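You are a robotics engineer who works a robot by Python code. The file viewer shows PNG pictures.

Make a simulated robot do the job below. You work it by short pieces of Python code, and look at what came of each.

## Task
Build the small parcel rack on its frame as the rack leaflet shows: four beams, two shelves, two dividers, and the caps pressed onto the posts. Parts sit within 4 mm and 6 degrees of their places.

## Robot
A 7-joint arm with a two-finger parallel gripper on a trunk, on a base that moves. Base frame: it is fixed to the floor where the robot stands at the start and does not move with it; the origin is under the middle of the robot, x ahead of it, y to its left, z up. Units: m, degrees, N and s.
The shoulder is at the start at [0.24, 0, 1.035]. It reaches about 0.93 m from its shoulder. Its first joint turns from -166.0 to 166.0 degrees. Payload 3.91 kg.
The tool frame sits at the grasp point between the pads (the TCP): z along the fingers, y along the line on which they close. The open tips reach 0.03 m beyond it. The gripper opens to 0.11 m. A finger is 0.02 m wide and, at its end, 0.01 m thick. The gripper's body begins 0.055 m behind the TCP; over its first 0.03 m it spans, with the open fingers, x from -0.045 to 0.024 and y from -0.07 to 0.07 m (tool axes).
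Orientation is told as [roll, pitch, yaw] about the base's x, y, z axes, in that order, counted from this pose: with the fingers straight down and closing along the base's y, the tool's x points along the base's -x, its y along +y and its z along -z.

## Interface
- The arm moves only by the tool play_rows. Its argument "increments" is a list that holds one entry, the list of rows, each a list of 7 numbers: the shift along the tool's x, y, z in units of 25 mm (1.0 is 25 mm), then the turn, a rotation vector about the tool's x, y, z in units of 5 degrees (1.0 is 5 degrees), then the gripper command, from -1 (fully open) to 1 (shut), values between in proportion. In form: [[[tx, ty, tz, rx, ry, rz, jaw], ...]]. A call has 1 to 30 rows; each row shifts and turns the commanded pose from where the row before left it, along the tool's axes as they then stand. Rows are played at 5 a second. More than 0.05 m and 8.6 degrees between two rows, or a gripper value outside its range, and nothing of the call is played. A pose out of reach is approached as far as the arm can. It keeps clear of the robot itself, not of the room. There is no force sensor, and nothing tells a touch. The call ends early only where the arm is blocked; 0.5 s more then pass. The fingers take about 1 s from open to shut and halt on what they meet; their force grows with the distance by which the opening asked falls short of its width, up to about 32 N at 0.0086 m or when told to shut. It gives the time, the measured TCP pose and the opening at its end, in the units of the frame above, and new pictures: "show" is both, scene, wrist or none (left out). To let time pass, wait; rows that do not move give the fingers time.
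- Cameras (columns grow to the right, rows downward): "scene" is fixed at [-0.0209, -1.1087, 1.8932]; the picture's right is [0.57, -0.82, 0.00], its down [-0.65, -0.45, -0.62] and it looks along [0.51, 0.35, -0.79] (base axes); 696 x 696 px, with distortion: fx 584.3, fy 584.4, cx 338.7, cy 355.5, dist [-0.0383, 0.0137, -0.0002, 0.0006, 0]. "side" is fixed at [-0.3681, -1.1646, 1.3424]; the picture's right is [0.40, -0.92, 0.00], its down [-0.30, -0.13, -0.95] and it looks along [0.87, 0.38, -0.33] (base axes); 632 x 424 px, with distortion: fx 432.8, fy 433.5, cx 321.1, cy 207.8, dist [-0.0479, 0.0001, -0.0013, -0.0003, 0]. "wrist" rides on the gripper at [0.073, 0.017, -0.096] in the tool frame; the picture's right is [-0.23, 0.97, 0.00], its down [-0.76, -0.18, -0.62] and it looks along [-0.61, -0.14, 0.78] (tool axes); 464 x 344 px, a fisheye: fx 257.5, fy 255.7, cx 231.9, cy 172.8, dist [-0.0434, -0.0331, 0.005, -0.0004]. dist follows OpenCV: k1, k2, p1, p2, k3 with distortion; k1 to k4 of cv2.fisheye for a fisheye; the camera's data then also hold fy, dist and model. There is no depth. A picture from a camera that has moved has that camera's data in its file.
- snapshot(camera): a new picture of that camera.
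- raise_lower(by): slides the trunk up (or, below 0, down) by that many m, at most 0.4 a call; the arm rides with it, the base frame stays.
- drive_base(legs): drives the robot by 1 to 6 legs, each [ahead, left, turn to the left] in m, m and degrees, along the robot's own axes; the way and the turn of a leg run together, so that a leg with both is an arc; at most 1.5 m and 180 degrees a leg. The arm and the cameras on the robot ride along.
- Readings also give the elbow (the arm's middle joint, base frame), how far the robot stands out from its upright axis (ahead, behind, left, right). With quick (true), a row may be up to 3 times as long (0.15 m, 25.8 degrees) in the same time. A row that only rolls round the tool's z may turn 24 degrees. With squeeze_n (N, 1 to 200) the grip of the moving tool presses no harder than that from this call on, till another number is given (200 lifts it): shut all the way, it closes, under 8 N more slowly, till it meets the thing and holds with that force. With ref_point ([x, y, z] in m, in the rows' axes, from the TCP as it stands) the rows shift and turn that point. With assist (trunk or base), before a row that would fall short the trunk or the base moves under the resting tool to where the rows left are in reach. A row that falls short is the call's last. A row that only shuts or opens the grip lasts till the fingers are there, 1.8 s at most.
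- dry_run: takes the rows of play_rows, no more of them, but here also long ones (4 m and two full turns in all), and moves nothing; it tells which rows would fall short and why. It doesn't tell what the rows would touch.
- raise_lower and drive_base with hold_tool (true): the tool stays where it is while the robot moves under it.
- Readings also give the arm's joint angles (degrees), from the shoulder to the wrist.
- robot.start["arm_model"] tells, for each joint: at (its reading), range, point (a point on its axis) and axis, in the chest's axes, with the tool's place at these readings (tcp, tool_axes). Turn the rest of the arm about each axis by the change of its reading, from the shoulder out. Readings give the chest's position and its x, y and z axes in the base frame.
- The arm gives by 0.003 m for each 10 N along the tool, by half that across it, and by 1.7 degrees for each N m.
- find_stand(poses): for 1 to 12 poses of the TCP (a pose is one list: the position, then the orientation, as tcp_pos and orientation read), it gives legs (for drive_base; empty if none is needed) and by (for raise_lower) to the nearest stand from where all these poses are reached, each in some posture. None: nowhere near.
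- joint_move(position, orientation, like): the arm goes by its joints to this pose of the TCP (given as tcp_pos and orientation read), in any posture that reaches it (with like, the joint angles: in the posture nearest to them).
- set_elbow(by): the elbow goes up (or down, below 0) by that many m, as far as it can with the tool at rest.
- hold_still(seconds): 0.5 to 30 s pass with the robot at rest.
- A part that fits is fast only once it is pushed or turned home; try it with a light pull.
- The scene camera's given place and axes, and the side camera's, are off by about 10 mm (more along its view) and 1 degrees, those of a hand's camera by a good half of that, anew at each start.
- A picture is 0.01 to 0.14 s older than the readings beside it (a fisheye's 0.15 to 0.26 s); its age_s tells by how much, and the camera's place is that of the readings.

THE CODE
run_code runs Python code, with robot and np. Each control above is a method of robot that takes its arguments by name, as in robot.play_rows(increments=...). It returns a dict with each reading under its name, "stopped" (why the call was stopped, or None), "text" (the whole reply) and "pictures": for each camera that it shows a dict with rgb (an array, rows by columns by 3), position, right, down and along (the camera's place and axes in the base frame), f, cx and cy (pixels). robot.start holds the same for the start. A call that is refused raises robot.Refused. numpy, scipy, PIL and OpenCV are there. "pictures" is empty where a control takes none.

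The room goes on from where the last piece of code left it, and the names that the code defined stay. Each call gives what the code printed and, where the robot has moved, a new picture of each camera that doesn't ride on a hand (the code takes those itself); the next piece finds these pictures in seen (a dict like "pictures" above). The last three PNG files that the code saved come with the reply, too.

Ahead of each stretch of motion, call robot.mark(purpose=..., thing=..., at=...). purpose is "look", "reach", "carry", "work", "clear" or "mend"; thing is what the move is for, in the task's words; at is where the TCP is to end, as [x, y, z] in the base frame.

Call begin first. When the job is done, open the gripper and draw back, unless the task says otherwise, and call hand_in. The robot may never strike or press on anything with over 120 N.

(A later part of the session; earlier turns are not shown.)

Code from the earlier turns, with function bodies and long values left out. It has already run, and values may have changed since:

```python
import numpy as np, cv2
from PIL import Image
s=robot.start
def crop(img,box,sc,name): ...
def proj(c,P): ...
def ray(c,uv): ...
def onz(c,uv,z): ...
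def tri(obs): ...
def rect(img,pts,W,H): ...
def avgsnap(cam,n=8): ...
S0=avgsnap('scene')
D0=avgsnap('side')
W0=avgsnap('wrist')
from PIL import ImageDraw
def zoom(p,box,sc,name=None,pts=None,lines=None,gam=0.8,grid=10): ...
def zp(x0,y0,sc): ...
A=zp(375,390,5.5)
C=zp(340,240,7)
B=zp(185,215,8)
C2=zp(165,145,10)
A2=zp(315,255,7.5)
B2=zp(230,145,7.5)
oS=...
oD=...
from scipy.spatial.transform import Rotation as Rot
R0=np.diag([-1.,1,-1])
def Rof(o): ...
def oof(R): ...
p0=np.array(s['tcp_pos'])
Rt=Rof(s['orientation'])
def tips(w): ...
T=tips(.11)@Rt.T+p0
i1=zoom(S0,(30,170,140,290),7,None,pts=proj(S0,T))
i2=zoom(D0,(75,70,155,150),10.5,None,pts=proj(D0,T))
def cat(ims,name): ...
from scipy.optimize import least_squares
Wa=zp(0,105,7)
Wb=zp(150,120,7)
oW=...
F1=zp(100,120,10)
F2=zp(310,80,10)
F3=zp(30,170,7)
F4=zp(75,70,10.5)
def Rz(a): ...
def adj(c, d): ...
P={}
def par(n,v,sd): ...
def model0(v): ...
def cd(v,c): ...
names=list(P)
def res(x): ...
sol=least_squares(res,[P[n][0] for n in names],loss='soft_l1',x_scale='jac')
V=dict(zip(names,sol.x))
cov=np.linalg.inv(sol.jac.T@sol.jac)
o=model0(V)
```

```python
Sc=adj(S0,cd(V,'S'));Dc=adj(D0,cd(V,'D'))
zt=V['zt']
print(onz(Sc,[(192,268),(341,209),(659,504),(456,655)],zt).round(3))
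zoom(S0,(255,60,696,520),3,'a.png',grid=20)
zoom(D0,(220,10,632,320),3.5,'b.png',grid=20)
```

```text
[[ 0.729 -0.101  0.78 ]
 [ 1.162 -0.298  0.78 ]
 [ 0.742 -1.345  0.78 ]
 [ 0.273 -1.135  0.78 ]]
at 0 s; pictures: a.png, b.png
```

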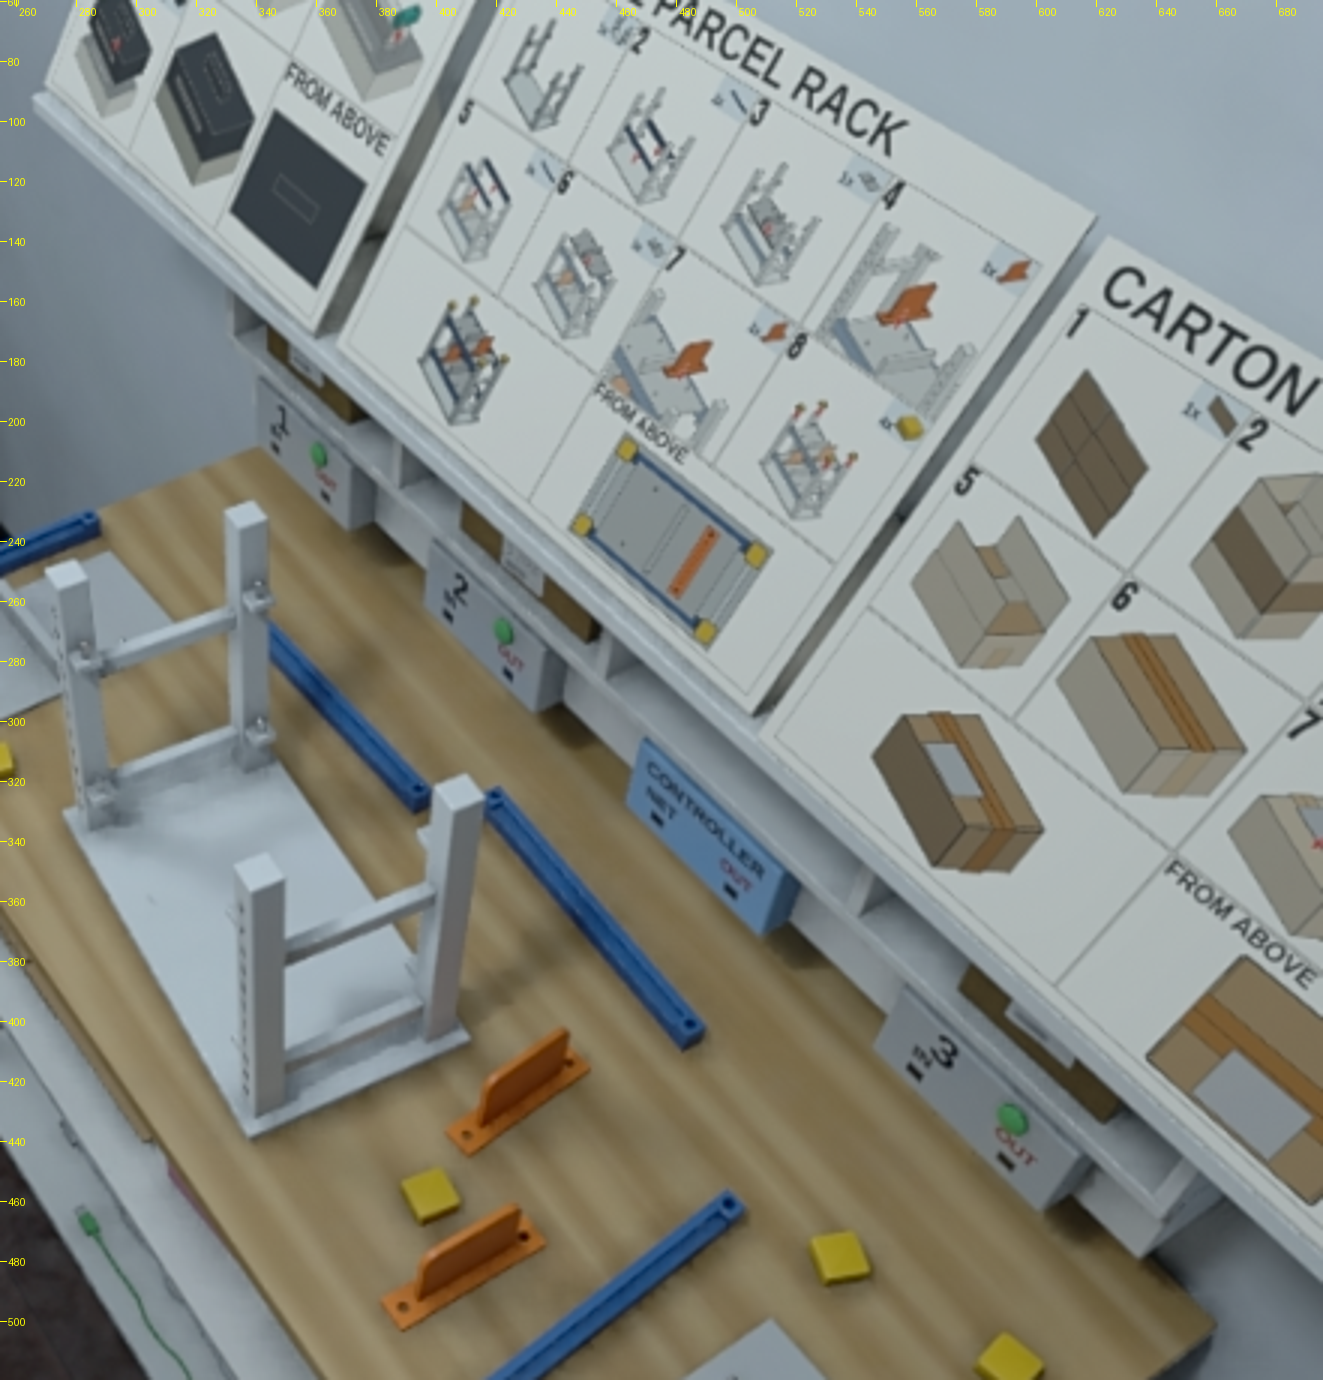

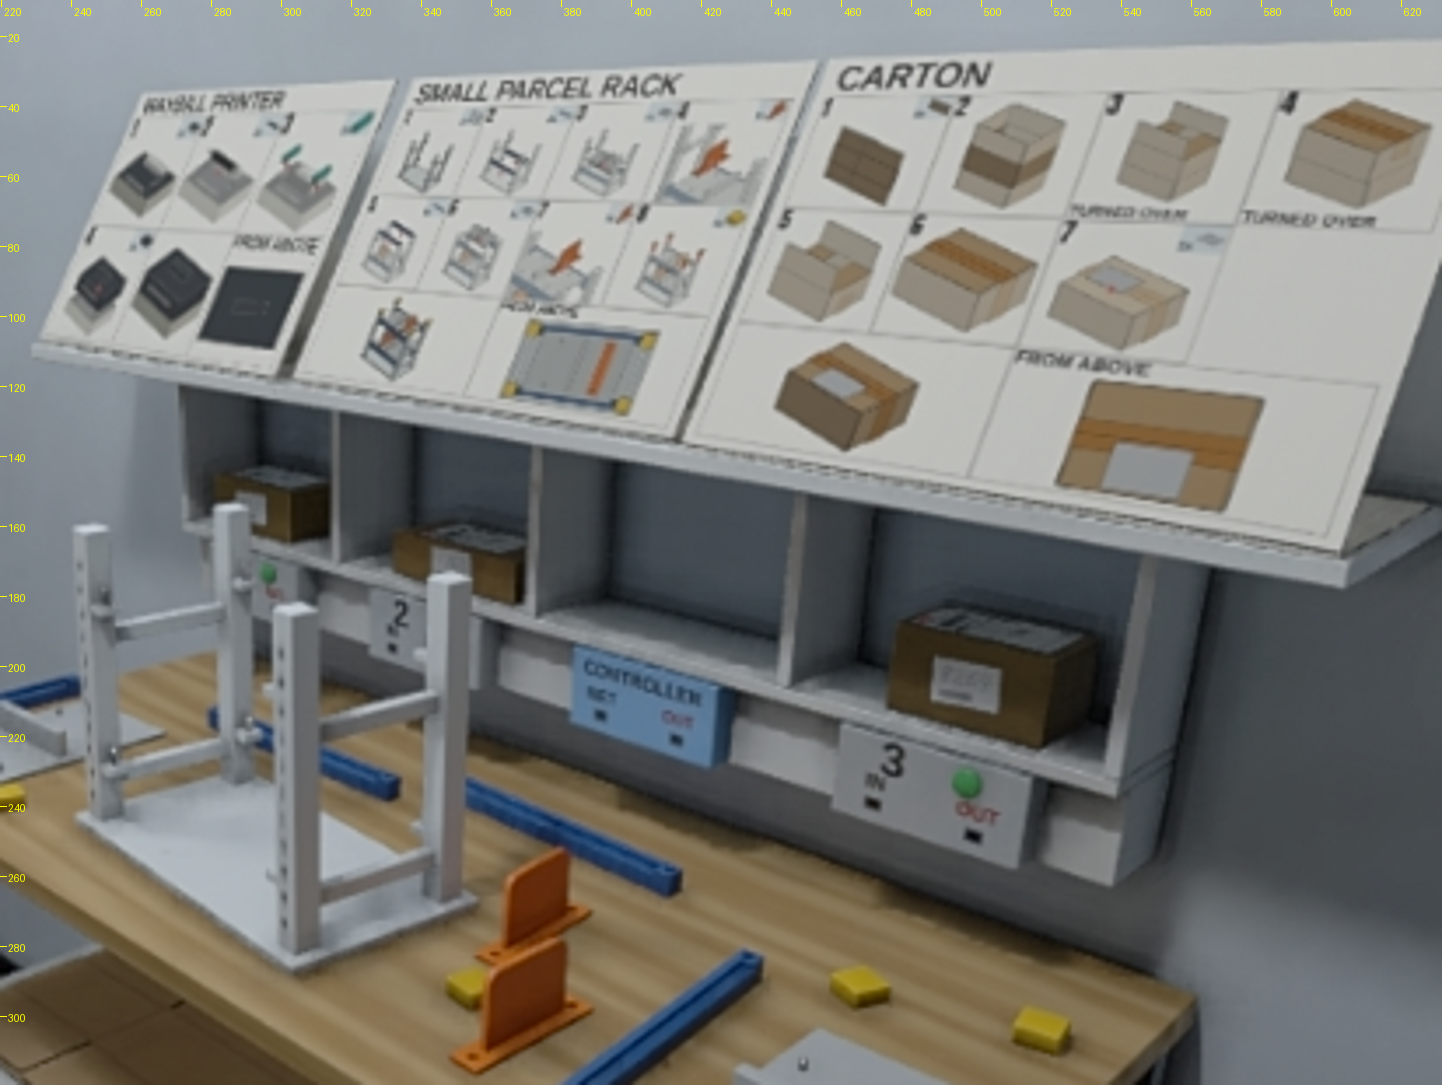

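```python
Ea=zp(255,60,3);Eb=zp(220,10,3.5)
ex={'ledgeL':(Ea(35,97),Eb(31,346)),'lf1BR':(Ea(316,333),Eb(279,375)),'lf2BL':(Ea(337,346),Eb(293,379)),'lf2BR':(Ea(755,714),Eb(671,436)),'lf2TR':(Ea(1097,216),Eb(818,60)),'lf3TL':(Ea(1107,236),Eb(828,59)),
'g1':(Ea(319,453),Eb(268,573)),'g3':(Ea(1012,1119),Eb(967,782)),'k3in':(Ea(915,1072),Eb(873,803)),'k3out':(Ea(1006,1161),Eb(973,835)),'knet':(Ea(657,819),Eb(601,715)),'kout':(Ea(730,890),Eb(676,740)),'k2in':(Ea(447,615),Eb(392,647)),'TBR':(Ea(1216,1325),Eb(1197,997))}
ta=-23.8
T0=np.array([.729,-.101,0])
def tb(p): return (np.array(p)-T0)@Rz(ta)
for k,(a,b) in ex.items():
    p,e=tri([(Sc,a),(Dc,b)]);print(k,p.round(3),tb(p).round(3),e)
for k in['r','b1','b2','b3','b4','sL','sR','d1','d2','c1','c2','c3','c4']: print(k,tb([V[k+'x'],V[k+'y'],0]).round(3))
print('robot',tb([0,0,0]).round(3))
l4=np.array([tri([(Sc,a),(Dc,b)])[0] for a,b in [ex['lf2BL'],ex['lf2BR'],ex['lf2TR']]])
eu=(l4[1]-l4[0]);eu/=np.linalg.norm(eu);ev=l4[2]-l4[1];ev-=eu*(ev@eu);ev/=np.linalg.norm(ev)
def rectify(cam,org,eu,ev,W,H,res):
    uu,vv=np.meshgrid(np.arange(W)*res,np.arange(H)*res)
    Q=org+uu.reshape(-1,1)*eu+vv.reshape(-1,1)*ev
    q=proj(cam,Q).astype(np.float32).reshape(H,W,2)
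    return cv2.remap(cam['rgb'],q[...,0],q[...,1],cv2.INTER_CUBIC)
print(np.linalg.norm(l4[1]-l4[0]),np.linalg.norm(l4[2]-l4[1]))
im=rectify(Sc,l4[0]+eu*.2+ev*.115,eu,-ev,1400,800,.00014);Image.fromarray(im).save('a.png')
im=rectify(Sc,l4[0]+eu*.19+ev*.29,eu,-ev,1400,1300,.00015);Image.fromarray(im).save('b.png')
```

```text
ledgeL [ 1.046 -0.156  1.152] [0.312 0.078 1.152] [array([-0.3, -0.1]), array([0.2, 0.1])]
lf1BR [ 0.882 -0.539  1.162] [ 0.317 -0.339  1.162] [array([0.7, 0.2]), array([-0.5, -0.1])]
lf2BL [ 0.88  -0.556  1.159] [ 0.322 -0.355  1.159] [array([-0., -0.]), array([0., 0.])]
lf2BR [ 0.713 -0.938  1.161] [ 0.323 -0.773  1.161] [array([-0.9, -0.2]), array([0.6, 0. ])]
lf2TR [ 0.849 -0.997  1.418] [ 0.471 -0.772  1.418] [array([0.1, 0. ]), array([-0.,  0.])]
lf3TL [ 0.835 -1.006  1.418] [ 0.462 -0.786  1.418] [array([-0.1, -0. ]), array([ 0., -0.])]
g1 [ 1.021 -0.456  0.933] [ 0.411 -0.207  0.933] [array([0.1, 0. ]), array([-0.1, -0. ])]
g3 [ 0.711 -1.166  0.934] [ 0.413 -0.982  0.934] [array([0.1, 0.1]), array([-0.1, -0. ])]
k3in [ 0.739 -1.103  0.896] [ 0.414 -0.913  0.896] [array([0., 0.]), array([-0., -0.])]
k3out [ 0.708 -1.176  0.896] [ 0.414 -0.992  0.896] [array([-0.1, -0. ]), array([0.1, 0. ])]
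knet [ 0.843 -0.866  0.895] [ 0.413 -0.654  0.895] [array([0.2, 0.1]), array([-0.1, -0. ])]
kout [ 0.813 -0.938  0.894] [ 0.414 -0.732  0.894] [array([0.1, 0. ]), array([-0.1, -0. ])]
k2in [ 0.944 -0.629  0.897] [ 0.41  -0.397  0.897] [array([0.1, 0. ]), array([-0.1, -0. ])]
TBR [ 0.749 -1.345  0.78 ] [ 0.521 -1.13   0.78 ] [array([-0.1, -0. ]), array([0.1, 0. ])]
r [ 0.157 -0.507  0.   ]
b1 [ 0.144 -0.03   0.   ]
b2 [ 0.337 -0.344  0.   ]
b3 [ 0.376 -0.638  0.   ]
b4 [ 0.167 -0.905  0.   ]
sL [ 0.157 -0.135  0.   ]
sR [ 0.154 -1.039  0.   ]
d1 [ 0.233 -0.743  0.   ]
d2 [ 0.119 -0.831  0.   ]
c1 [ 0.059 -0.25   0.   ]
c2 [ 0.13  -0.774  0.   ]
c3 [ 0.335 -0.96   0.   ]
c4 [ 0.374 -1.076  0.   ]
robot [-0.708 -0.202  0.   ]
0.4173722840025011 0.29675621915809164
at 0 s; pictures: a.png, b.png
```

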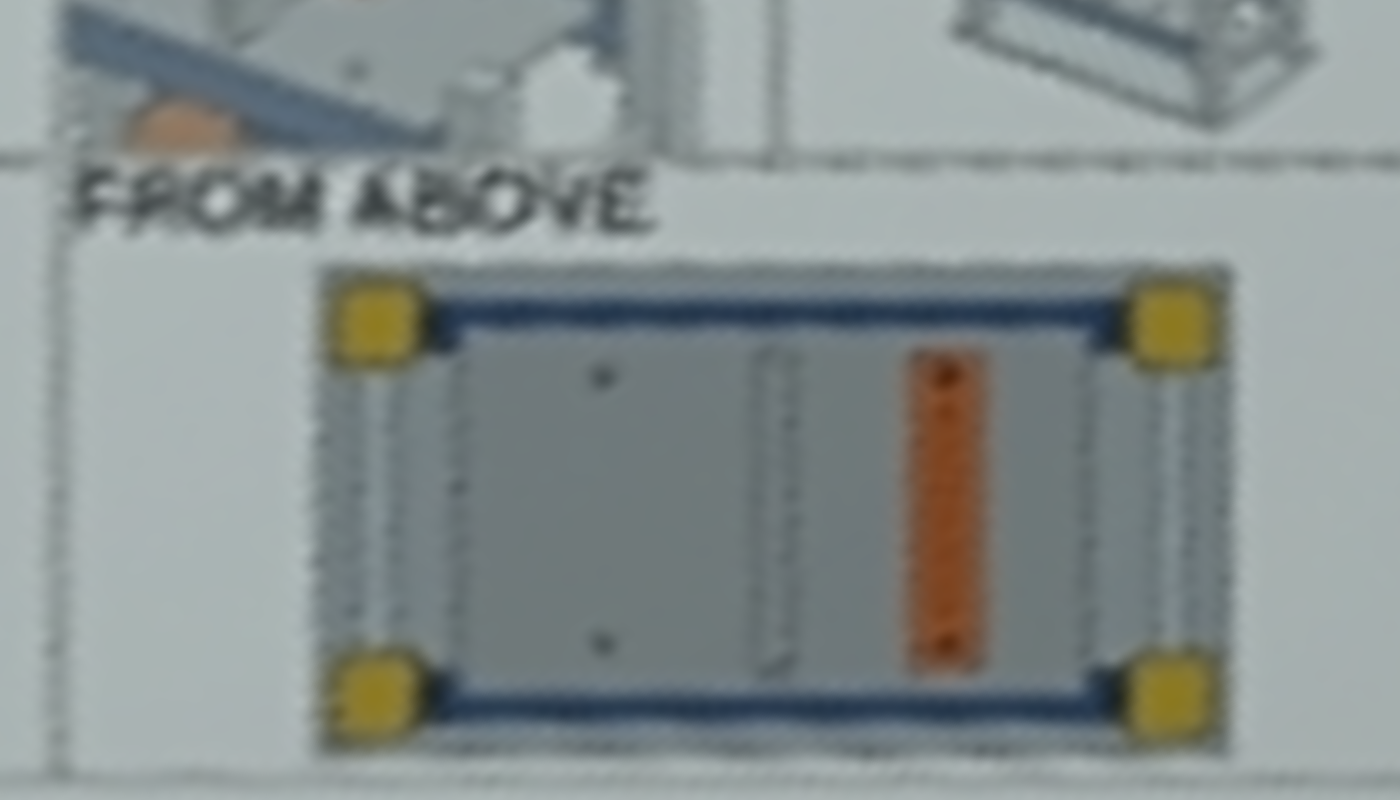

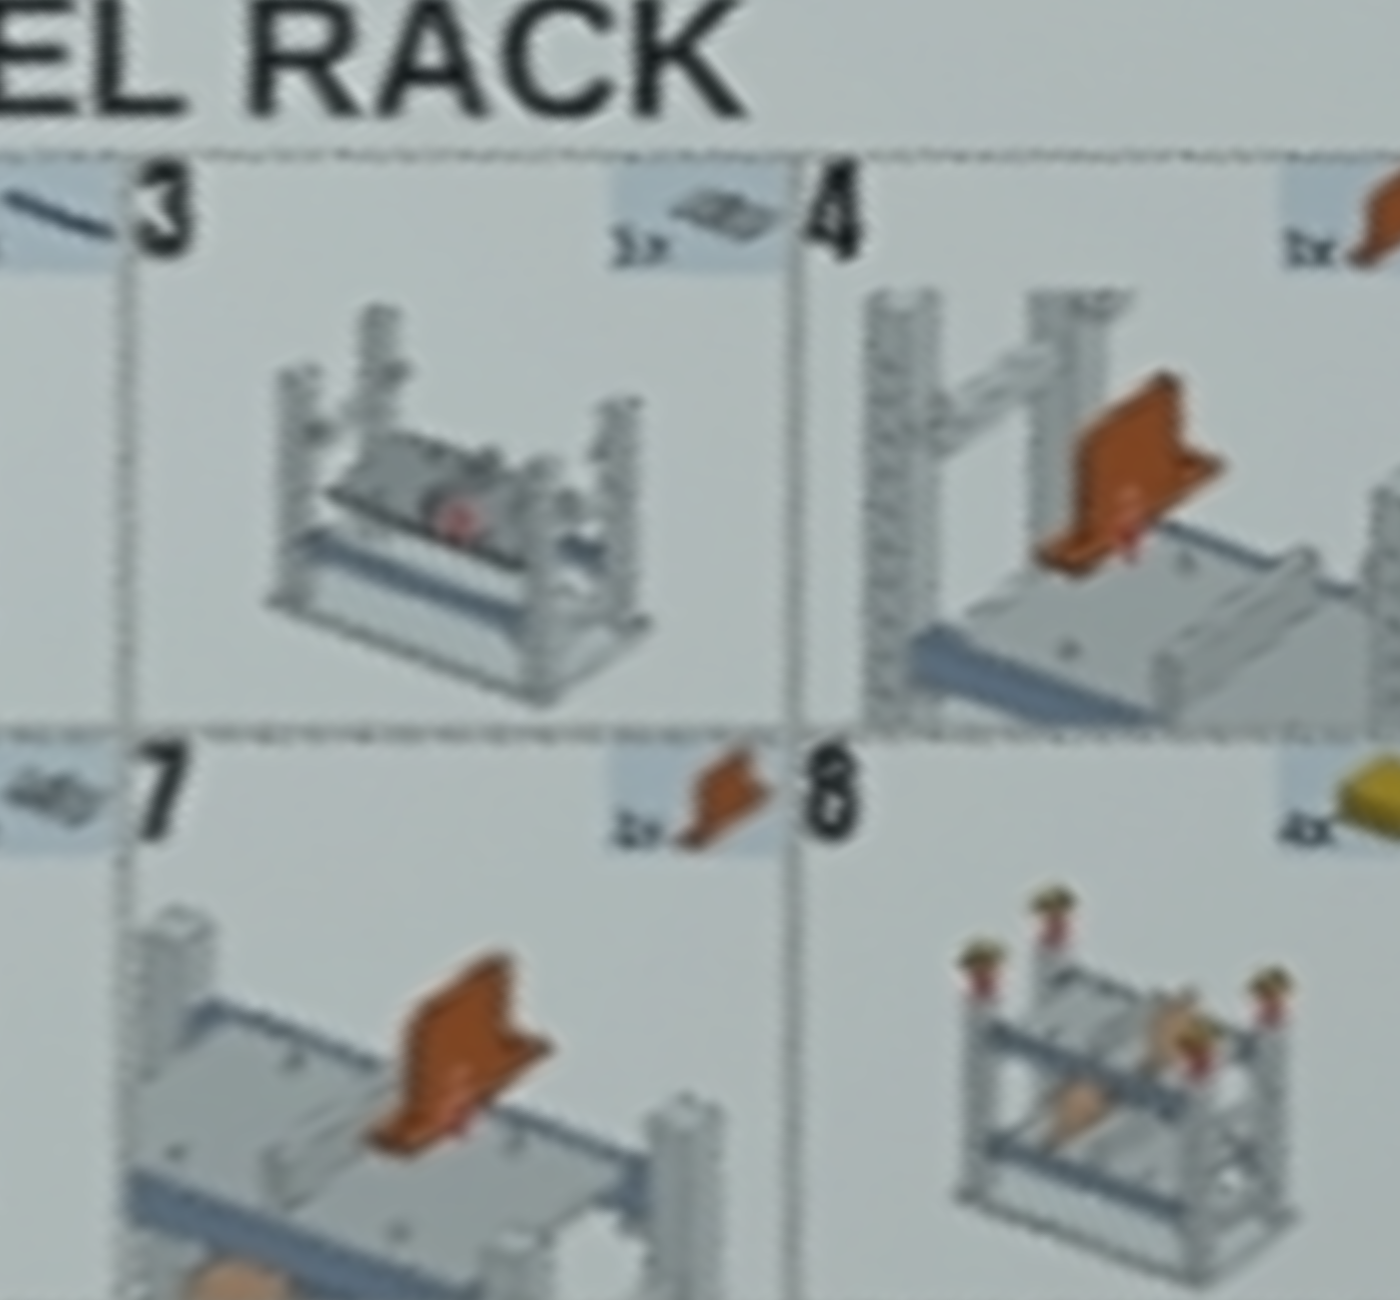

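```python
def boxlines(c,h,R=np.eye(3)):
    c=np.array(c,float);h=np.array(h,float);L=[]
    for ax in range(3):
        o=[i for i in range(3) if i!=ax]
        for a in(-1,1):
            for b in(-1,1):
                e=np.zeros(3);e[o[0]]=a*h[o[0]];e[o[1]]=b*h[o[1]];d=np.zeros(3);d[ax]=h[ax]
                L.append(c+np.array([e+d*t for t in np.linspace(-1,1,8)])@R.T)
    return L
Ls=boxlines(p0+Rt@[-.0105,0,-.07],[.0345,.07,.015],Rt)+boxlines(p0+Rt@[0,0,-.205],[.05,.05,.05],Rt)
cat([zoom(S0,(0,90,140,300),5,None,lines=[proj(Sc,l) for l in Ls],gam=.6),zoom(D0,(0,0,160,220),5,None,lines=[proj(Dc,l) for l in Ls],gam=.6)],'a.png')
cat([zoom(S0,(0,90,140,300),5,None,gam=.6),zoom(D0,(0,0,160,220),5,None,gam=.6)],'b.png')
r=robot.dry_run(increments=[[[-8,0,0,0,0,0,-1],[0,0,4,0,0,0,-1]]]);print(r)
```

```text
{'stopped': None, 'text': 'every row is in reach', 'every row is in reach': '', 'pictures': {}}
at 0 s; pictures: scene, side, a.png, b.png
```

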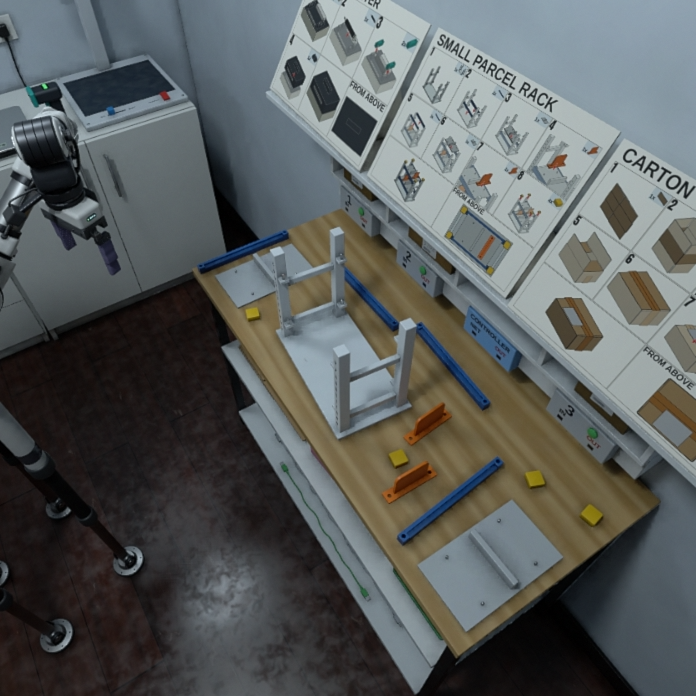

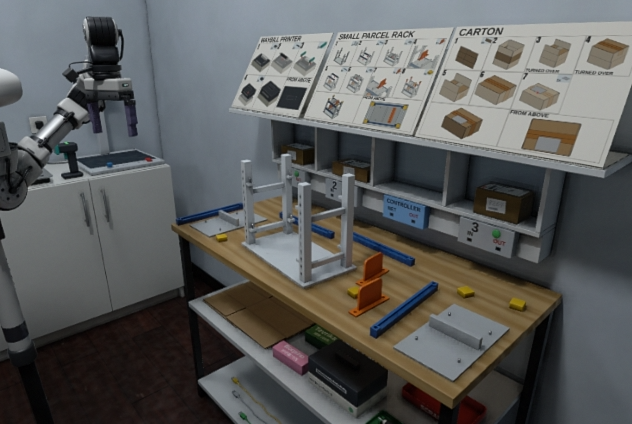

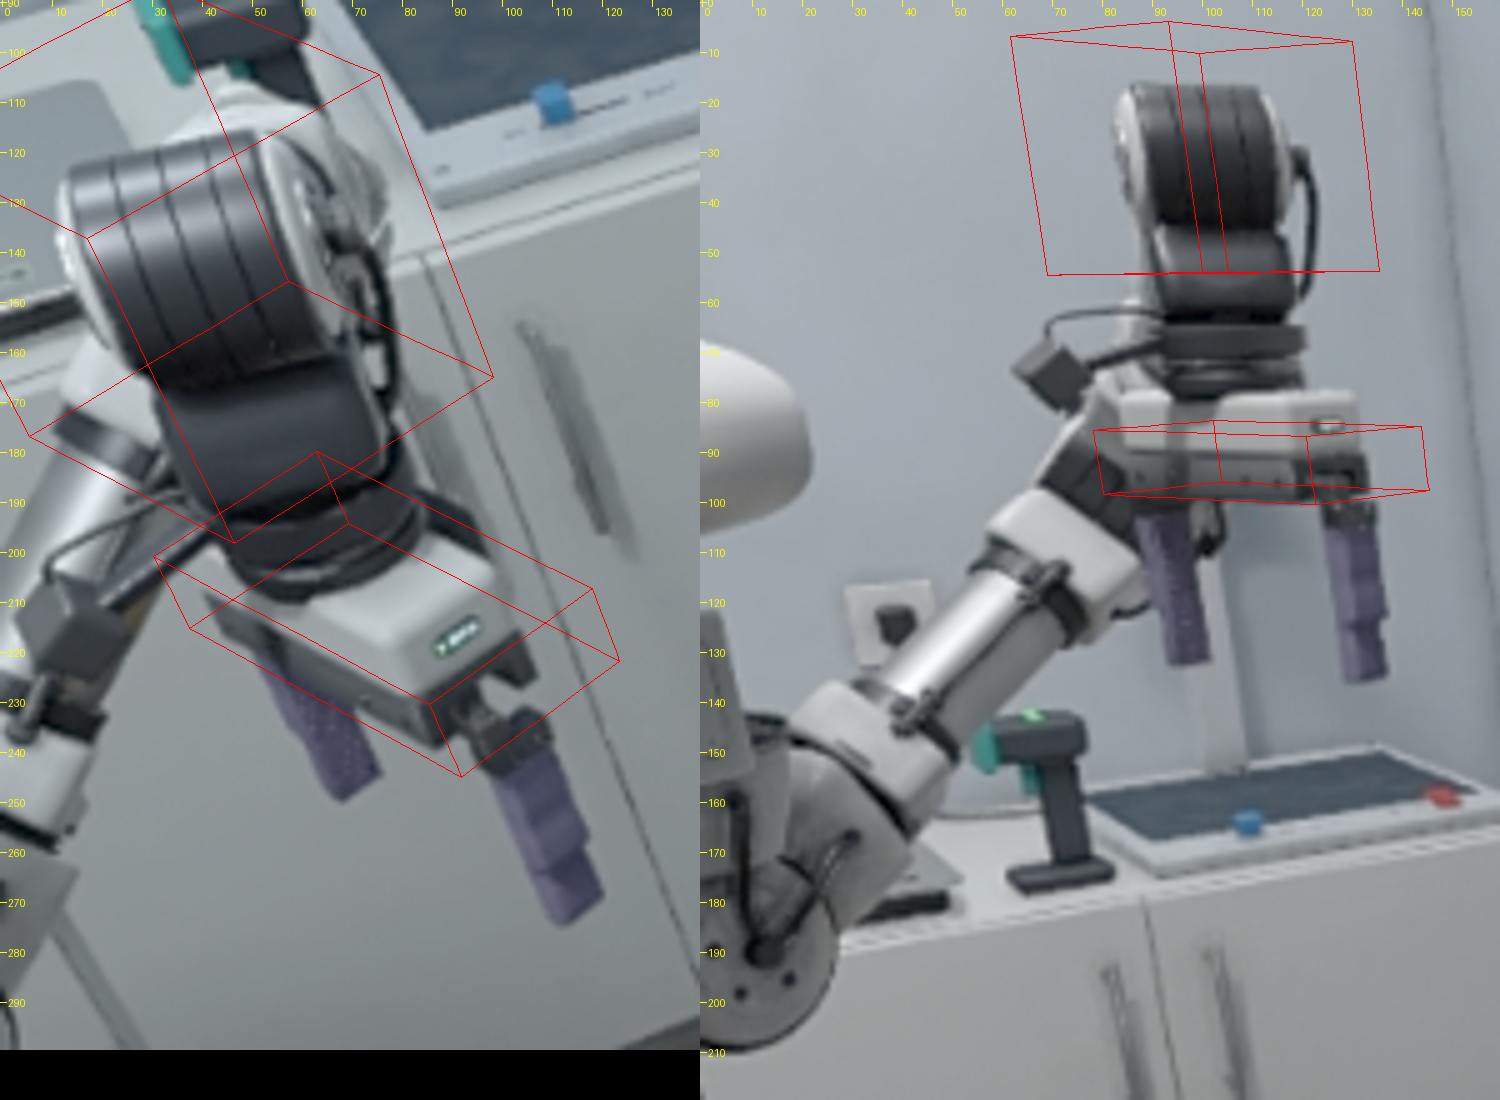

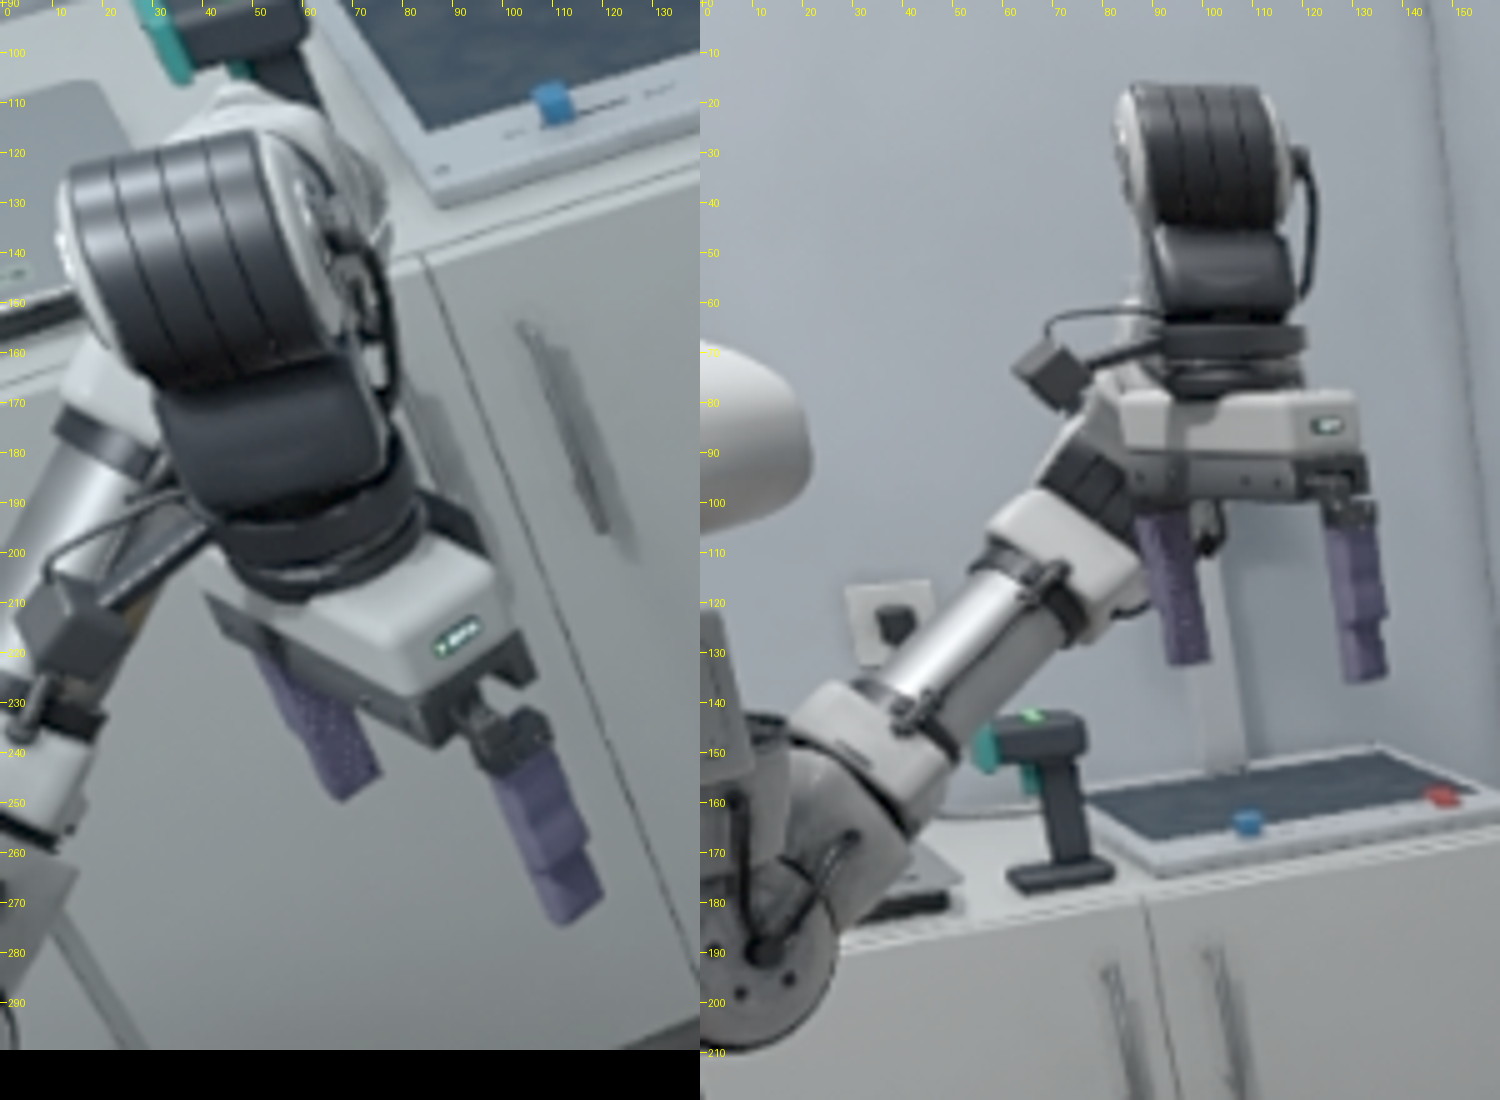

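```python
src='''
from scipy.ndimage import map_coordinates, gaussian_filter
from scipy.sparse import lil_matrix
def bedges(lo,hi):
    lo=np.array(lo,float);hi=np.array(hi,float);E=[]
    for ax in range(3):
        o=[i for i in range(3) if i!=ax]
        for a in(lo,hi):
            for b in(lo,hi):
                p=lo.copy();q=hi.copy()
                p[o[0]]=q[o[0]]=a[o[0]];p[o[1]]=q[o[1]]=b[o[1]];E.append((p,q))
    return E
def bx(x0,x1,y0,y1,z0,z1): return (np.array([min(x0,x1),min(y0,y1),min(z0,z1)]),np.array([max(x0,x1),max(y0,y1),max(z0,z1)]))
def shape(t,v):
    B=[];E=[];Pt={}
    def add(b,e=True):
        B.append(b)
        if e is True: E.extend(bedges(*b))
        elif e: ee=bedges(*b);E.extend([ee[i] for i in e])
    if t=='rack':
        add(bx(-v['bu'],v['bu'],-v['bv'],v['bv'],0,v['bh']))
        w=v['pw']
        for a,sa in(('F',-1),('B',1)):
            for b,sb in(('L',1),('R',-1)):
                x=sa*v['pu'];y=sb*v['pv']
                add(bx(x-w,x+w,y-w,y+w,v['bh'],v['ph']),[1,3,5,7,8,9,10,11])
                Pt['t'+a+b]=(x,y,v['ph']);Pt['p'+a+b]=(sa*v['bu'],sb*v['bv'],v['bh'])
                for n,z in(('l',v['k1']),('u',v['k2'])):
                    add(bx(x-v['kw'],x+v['kw'],sb*v['kv'],y-sb*w,z-v['kt'],z))
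                    Pt[n+a+b]=(x,sb*v['nv'],z+v['nh'])
                    add(bx(x-.003,x+.003,sb*v['nv']-.003,sb*v['nv']+.003,z,z+v['nh']),False)
        for sb in(-1,1):
            for z in(v['x1'],v['x2']):
                add(bx(-v['pu']+w,v['pu']-w,sb*v['pv']-v['xw'],sb*v['pv']+v['xw'],z-v['xh'],z+v['xh']),[0,1,2,3])
    if t=='beam': # long along x, lip on +y
        L,w,H,k,y,z=v['bL'],v['bw'],v['bH'],v['bk'],v['by'],v['bH']-v['bs']
        for b in(bx(-L,L,-w,w,0,z),bx(-L,L,y,w,0,H),bx(-L,-k,-w,w,0,H),bx(k,L,-w,w,0,H)): add(b,False)
        ee=bedges(*bx(-L,L,-w,w,0,H));E.extend([ee[i] for i in range(12) if i!=1])
        E.extend([((-k,-w,z),(k,-w,z)),((-k,y,z),(k,y,z)),((-k,y,H),(k,y,H))])
        for sg in(-1,1): E.extend([((sg*k,-w,H),(sg*L,-w,H)),((sg*k,-w,H),(sg*k,y,H))])
        Pt={'h+':(v['bl'],0,H),'h-':(-v['bl'],0,H)}
    if t=='shelf':
        add(bx(-v['sl'],v['sl'],-v['sw'],v['sw'],0,v['sh']),[1,3,5,7])
        add(bx(-v['qw'],v['qw'],-v['ql'],v['ql'],v['sh'],v['qh']),[1,3,5,7,8,9,10,11])
        for i,(a,b) in enumerate([(-1,1),(1,1),(1,-1),(-1,-1)]):
            Pt['s%d'%(i+1)]=(a*v['sl'],b*v['sw'],v['sh']);Pt['p%d'%(i+1)]=(a*v['spl'],b*v['spw'],v['sph'])
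    if t=='div':
        add(bx(-v['dl'],v['dl'],-v['dw'],v['dw'],0,v['dh']),[0,1,2,3,4,5,6,7])
        add(bx(-v['wl'],v['wl'],-v['wt'],v['wt'],v['dh'],v['wh']),False)
        for sy in(-1,1):
            y=sy*v['wt'];E.append(((-v['wl']+.01,y,v['wh']),(v['wl']-.01,y,v['wh'])));E.append(((-v['wl'],y,v['dh']),(v['wl'],y,v['dh'])))
            for sx in(-1,1): E.append(((sx*v['wl'],y,v['dh']),(sx*v['wl'],y,v['wh']-.01)))
        Pt={'h+':(v['spw'],0,v['dh']),'h-':(-v['spw'],0,v['dh'])}
    if t=='cap':
        add(bx(-v['cw'],v['cw'],-v['cw'],v['cw'],0,v['ch']));Pt={'c':(0,0,v['ch'])}
    return B,np.array(E,float),{k:np.array(p,float) for k,p in Pt.items()}
def pose(n,v):
    if n+'z' in v:
        return Rz(v[n+'a'])@Rot.from_euler('xy',[v[n+'r'],v[n+'p']],degrees=True).as_matrix(),np.array([v[n+'x'],v[n+'y'],v[n+'z']])
    return Rz(v[n+'a']),np.array([v[n+'x'],v[n+'y'],v['zt']])
def typ(n): return {'r':'rack','b':'beam','s':'shelf','d':'div','c':'cap'}[n[0]]
def toolof(im,v):
    n=im['id'];d=np.array([v.get(n+'_%d'%i,0) for i in range(6)])
    return Rot.from_rotvec(np.radians(d[3:])).as_matrix()@im['R'],im['p']+d[:3]
def camof(im,v):
    c=im['cam']
    if im['k']=='W':
        R,p=toolof(im,v);c=dict(c)
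        c['position']=p+R@WM[0];c['right'],c['down'],c['along']=(R@WM[1]).T
    return adj(c,cd(v,im['k']))
def ipose(im,n,v):
    R,t=pose(n,v)
    if n in im.get('held',()):
        Rh,ph=toolof(im,v);Rh=Rh@R0;return Rh@R,ph+Rh@t
    return R,t
def hidden(Q,eye,boxes):
    h=np.zeros(len(Q),bool)
    for R,t,lo,hi in boxes:
        q=(Q-t)@R;e=(eye-t)@R;d=e-q;d=np.where(np.abs(d)<1e-9,1e-9,d)
        t0=(lo+2e-4-q)/d;t1=(hi-2e-4-q)/d
        a=np.minimum(t0,t1).max(1);b=np.maximum(t0,t1).min(1)
        h|=(a<b)&(b>0)&(a<1)
    return h
def handboxes(im,v):
    R,p=toolof(im,v);w=im['w']/2
    B=[bx(-.012,.012,w-.001,w+.013,-.06,.031),bx(-.012,.012,-w+.001,-w-.013,-.06,.031),bx(-.012,.012,w,w+.018,-.06,.01),bx(-.012,.012,-w,-w-.018,-.06,.01),bx(-.035,.026,-.058,.058,-.11,-.053)]
    if im['k']!='W': B+=[bx(-.045,.045,-.045,.045,-.25,-.1),bx(0,.1,-.005,.04,-.13,-.08)]
    return [(R,p,lo,hi) for lo,hi in B]
def samples(im,v,objs=None,step=3.):
    c=camof(im,v);boxes=handboxes(im,v);sh={}
    for n in im['objs']:
        R,t=ipose(im,n,v);sh[n]=(R,t)+shape(typ(n),v)
        boxes+=[(R,t,lo,hi) for lo,hi in sh[n][2]]
    out={};H,W=c['rgb'].shape[:2]
    for n in (objs or im['objs']):
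        R,t,B,E,_=sh[n];E=E@R.T+t;ei=[];tt=[]
        for i,(p,q) in enumerate(E):
            l=np.linalg.norm(np.diff(proj(c,[p,q]),axis=0))
            if l<5 or l>3000: continue
            m=int((l-4)/step)+1;x=(np.arange(m)+.5)/m*(l-4)/l+2/l
            ei+=[i]*m;tt+=list(x)
        if not ei: continue
        ei=np.array(ei);tt=np.array(tt);d=E[ei,1]-E[ei,0];Q=E[ei,0]+d*tt[:,None]
        uv=proj(c,Q);tg=proj(c,Q+d*1e-3)-uv;tg/=np.linalg.norm(tg,axis=1)[:,None]
        ok=~hidden(Q,c['position'],boxes)&(uv[:,0]>5)&(uv[:,1]>5)&(uv[:,0]<W-6)&(uv[:,1]<H-6)&((Q-c['position'])@c['along']>0.01)
        if im['k']=='W': ok&=(uv[:,1]<np.interp(uv[:,0],[0,60,72,150,230,310,410,464],[300,260,221,216,204,191,166,166]))&(np.hypot(uv[:,0]-232,uv[:,1]-173)<245)
        elif im.get('elbow') is not None:
            Rh,ph=toolof(im,v);wr=ph-Rh[:,2]*.205
            for a,b in((wr,im['elbow']),(im['elbow'],im['sho'])):
                pts=a+(b-a)*np.linspace(0,1,25)[:,None]-c['position'];dd=Q-c['position'];ln=np.linalg.norm(dd,axis=1);dd=dd/ln[:,None]
                al=dd@pts.T;ds=np.sqrt(np.maximum((pts**2).sum(1)[None]-al**2,0));ok&=~((ds<.05)&(al<ln[:,None])).any(1)
        out[n]=(ei[ok],tt[ok],uv[ok],np.c_[-tg[ok,1],tg[ok,0]],tg[ok])
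    return out
def measure(im,v,objs=None,rng=2.,thr=5.,sep=2.2):
    sm=samples(im,v);img=im['cam']['rgb'].astype(float)
    if not sm: im['m']={};return
    if 'lin' not in im: im['lin']=img
    alluv=np.concatenate([s[2] for s in sm.values()]);alln=np.concatenate([s[3] for s in sm.values()])
    ids=np.concatenate([s[0]+1000*j for j,s in enumerate(sm.values())])
    M=im.setdefault('m',{})
    for j,(n,(ei,tt,uv,nr,tg)) in enumerate(sm.items()):
        if (objs and n not in objs) or n in im.get('skip',()): continue
        if len(ei)==0: M.pop(n,None);continue
        d=alluv[None]-uv[:,None];dn=np.abs((d*nr[:,None]).sum(2));dt=np.abs((d*tg[:,None]).sum(2))
        crowd=((dn<sep)&(dt<1.8)&(ids[None]!=(ei+1000*j)[:,None])).any(1)
        ss=np.arange(-rng-1,rng+1.01,.25);pr=0
        for o in(-1,0,1):
            q=uv[:,None]+ss[None,:,None]*nr[:,None]+o*tg[:,None]
            pr=pr+np.stack([map_coordinates(im['lin'][...,k],[q[...,1],q[...,0]],order=1) for k in range(3)],-1)/3
        g=np.linalg.norm(pr[:,4:]-pr[:,:-4],axis=2)/np.sqrt(3);s2=ss[2:-2]
        gg=g*np.exp(-.5*(s2/(rng*1.2))**2);k=gg.argmax(1);I=np.arange(len(k))
        for it in range(3):
            kk=np.clip(k[:,None]+[-1,0,1],0,len(s2)-1);k=kk[I,g[I[:,None],kk].argmax(1)]
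        ok=(k>1)&(k<len(s2)-2)&(g[I,k]>thr)&~crowd
        wv=np.maximum(g-.55*g[I,k][:,None],0)*(np.abs(s2[None]-s2[k][:,None])<=1.26)
        off=(wv*s2).sum(1)/np.maximum(wv.sum(1),1e-9)
        M[n]=(ei[ok],tt[ok],(uv+off[:,None]*nr)[ok],nr[ok],np.clip(g[I,k]/20,.35,1)[ok])
def imres(im,v,sh,only=None):
    c=camof(im,v);r=[]
    for n,(ei,tt,uv,nr,w) in im.get('m',{}).items():
        if only and n not in only or len(ei)==0: continue
        R,t=ipose(im,n,v);E=sh[typ(n)][1];Q=(E[ei,0]+(E[ei,1]-E[ei,0])*tt[:,None])@R.T+t
        cnt=np.bincount(ei)[ei]
        r.append(((proj(c,Q)-uv)*nr).sum(1)*w/(.25*np.sqrt(1+cnt/3)))
    for (n,k),(uv,sg) in im.get('pts',{}).items():
        if only and n not in only: continue
        if n=='tool': R,t=toolof(im,v);Q=t+R@np.array(k)
        elif n=='free': Q=np.array([v[k+a] for a in('_x','_y','_z')])
        else: R,t=ipose(im,n,v);Q=R@sh[typ(n)][2][k]+t
        r.append((proj(c,Q)[0]-uv)/sg)
    return np.concatenate(r) if r else np.zeros(0)
TY=('rack','beam','shelf','div','cap')
def fit(ims,free,only=None,iters=4,show=True):
    free=list(free);x=np.array([V[n] for n in free]);pm=np.array([P[n][2] for n in free]);ps=np.array([P[n][1] for n in free])
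    sh={t:shape(t,V) for t in TY}
    for it in range(iters):
        sh={t:shape(t,V) for t in TY};r0=[imres(im,V,sh,only) for im in ims];off=np.cumsum([0]+[len(r) for r in r0]);r=np.concatenate(r0)
        J=np.zeros((len(r),len(free)))
        for j,n in enumerate(free):
            v=dict(V);v[n]+=1e-5;s2={t:shape(t,v) for t in TY} if n in DIM else sh
            for i,im in enumerate(ims):
                if n in DIM or n=='zt' or n[:-1] in im['objs'] or n[:-1]==im['k'] or n[:-2]==im['id'] or ('free',n[:-2]) in im.get('pts',{}):
                    J[off[i]:off[i+1],j]=(imres(im,v,s2,only)-r0[i])/1e-5
        dx=np.zeros(len(free))
        for k in range(8):
            rr=r+J@dx;w=1/(1+(rr/1.0)**2)
            Hh=J.T@(J*w[:,None])+np.diag(1/ps**2);dx=-np.linalg.solve(Hh,J.T@(w*r)+(x-pm)/ps**2)
        x=x+dx;V.update(zip(free,x))
        if np.abs(J@dx).max()<.1: break
    sd=np.sqrt(np.diag(np.linalg.inv(Hh)));SD.update(zip(free,sd))
    if show: print('n',len(r),'rms',np.sqrt(np.mean(np.minimum(rr**2,9))).round(2))
def pv(ns): print(', '.join('%s %.4f±%.4f'%(n,V[n],SD.get(n,0)) for n in ns))
def over(im,box,sc,name=None,gam=.8,meas=False):
    c=camof(im,V);o=zoom(c,box,sc,None,gam=gam,grid=10 if sc>4 else 20);d=ImageDraw.Draw(o)
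    f=lambda u:((u[0]-box[0]+.5)*sc,(u[1]-box[1]+.5)*sc)
    for n,s_ in samples(im,V,step=1.).items():
        for u in s_[2]: X,Y=f(u);d.ellipse([X-.7,Y-.7,X+.7,Y+.7],fill=(255,0,0))
        R,t=ipose(im,n,V)
        for k,p in shape(typ(n),V)[2].items():
            X,Y=f(proj(c,R@p+t)[0]);d.line([X-4,Y,X+4,Y],fill=(255,0,255));d.line([X,Y-4,X,Y+4],fill=(255,0,255))
    if meas:
        for n,m in im.get('m',{}).items():
            for u in m[2]: X,Y=f(u);d.ellipse([X-1.2,Y-1.2,X+1.2,Y+1.2],fill=(0,255,0))
    if name:o.save(name)
    return o
'''
open('lib.py','w').write(src);exec(src)
SD={}
Mw=Rt.T@np.array([W0['right'],W0['down'],W0['along']]).T
WM=(Rt.T@(W0['position']-p0),Mw)
def setp(n,val,sd): P[n]=[val,sd,val];V[n]=val
dims=dict(pu=.0695,pv=.1484,pw=.012,ph=.274,bu=.09,bv=.17,bh=.009,k1=.068,k2=.213,kw=.009,kv=.119,kt=.007,nv=.128,nh=.012,x1=.05,x2=.19,xw=.005,xh=.006,
 bL=.137,bw=.0095,bH=.022,bk=.12,by=.001,bs=.005,bl=.1276,sl=.1183,sw=.0693,sh=.004,qw=.006,ql=.06,qh=.028,spl=.0648,spw=.0497,sph=.009,dl=.061,dw=.014,dh=.005,wl=.039,wt=.003,wh=.065,cw=.0165,ch=.016)
for k,x in dims.items(): setp(k,x,.004)
DIM=set(dims)
V['zt']=.782
for k in('b2','b3'): V[k+'a']-=180
V['b2a']=-114
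for c,a in zip('1234',(-40,-30,-42,10)): setp('c%sa'%c,a,100)
OB=['r','b1','b2','b3','b4','sL','sR','d1','d2','c1','c2','c3','c4']
def mk(id,k,cam,rd,objs,held=()):
    im=dict(id=id,k=k,cam=cam,p=np.array(rd['tcp_pos']),R=Rof(rd['orientation']),w=rd['grip_width'],objs=list(objs),held=held,pts={},m={})
    im['elbow']=np.array(rd['elbow']);im['sho']=np.array(rd['chest position'])+.1*np.array(rd['chest axes'][0])
    for i in range(6):
        if id+'_%d'%i not in V: setp(id+'_%d'%i,0.,.0005 if i<3 else .1)
    return im
I0=[mk('i0',k,c,s,OB) for k,c in(('S',S0),('D',D0),('W',W0))]
over(I0[0],(185,215,425,445),6,'a.png');over(I0[0],(375,310,615,640),4.5,'b.png');over(I0[1],(165,145,425,320),6,'c.png')
```

```text
at 0 s; pictures: a.png, b.png, c.png
```

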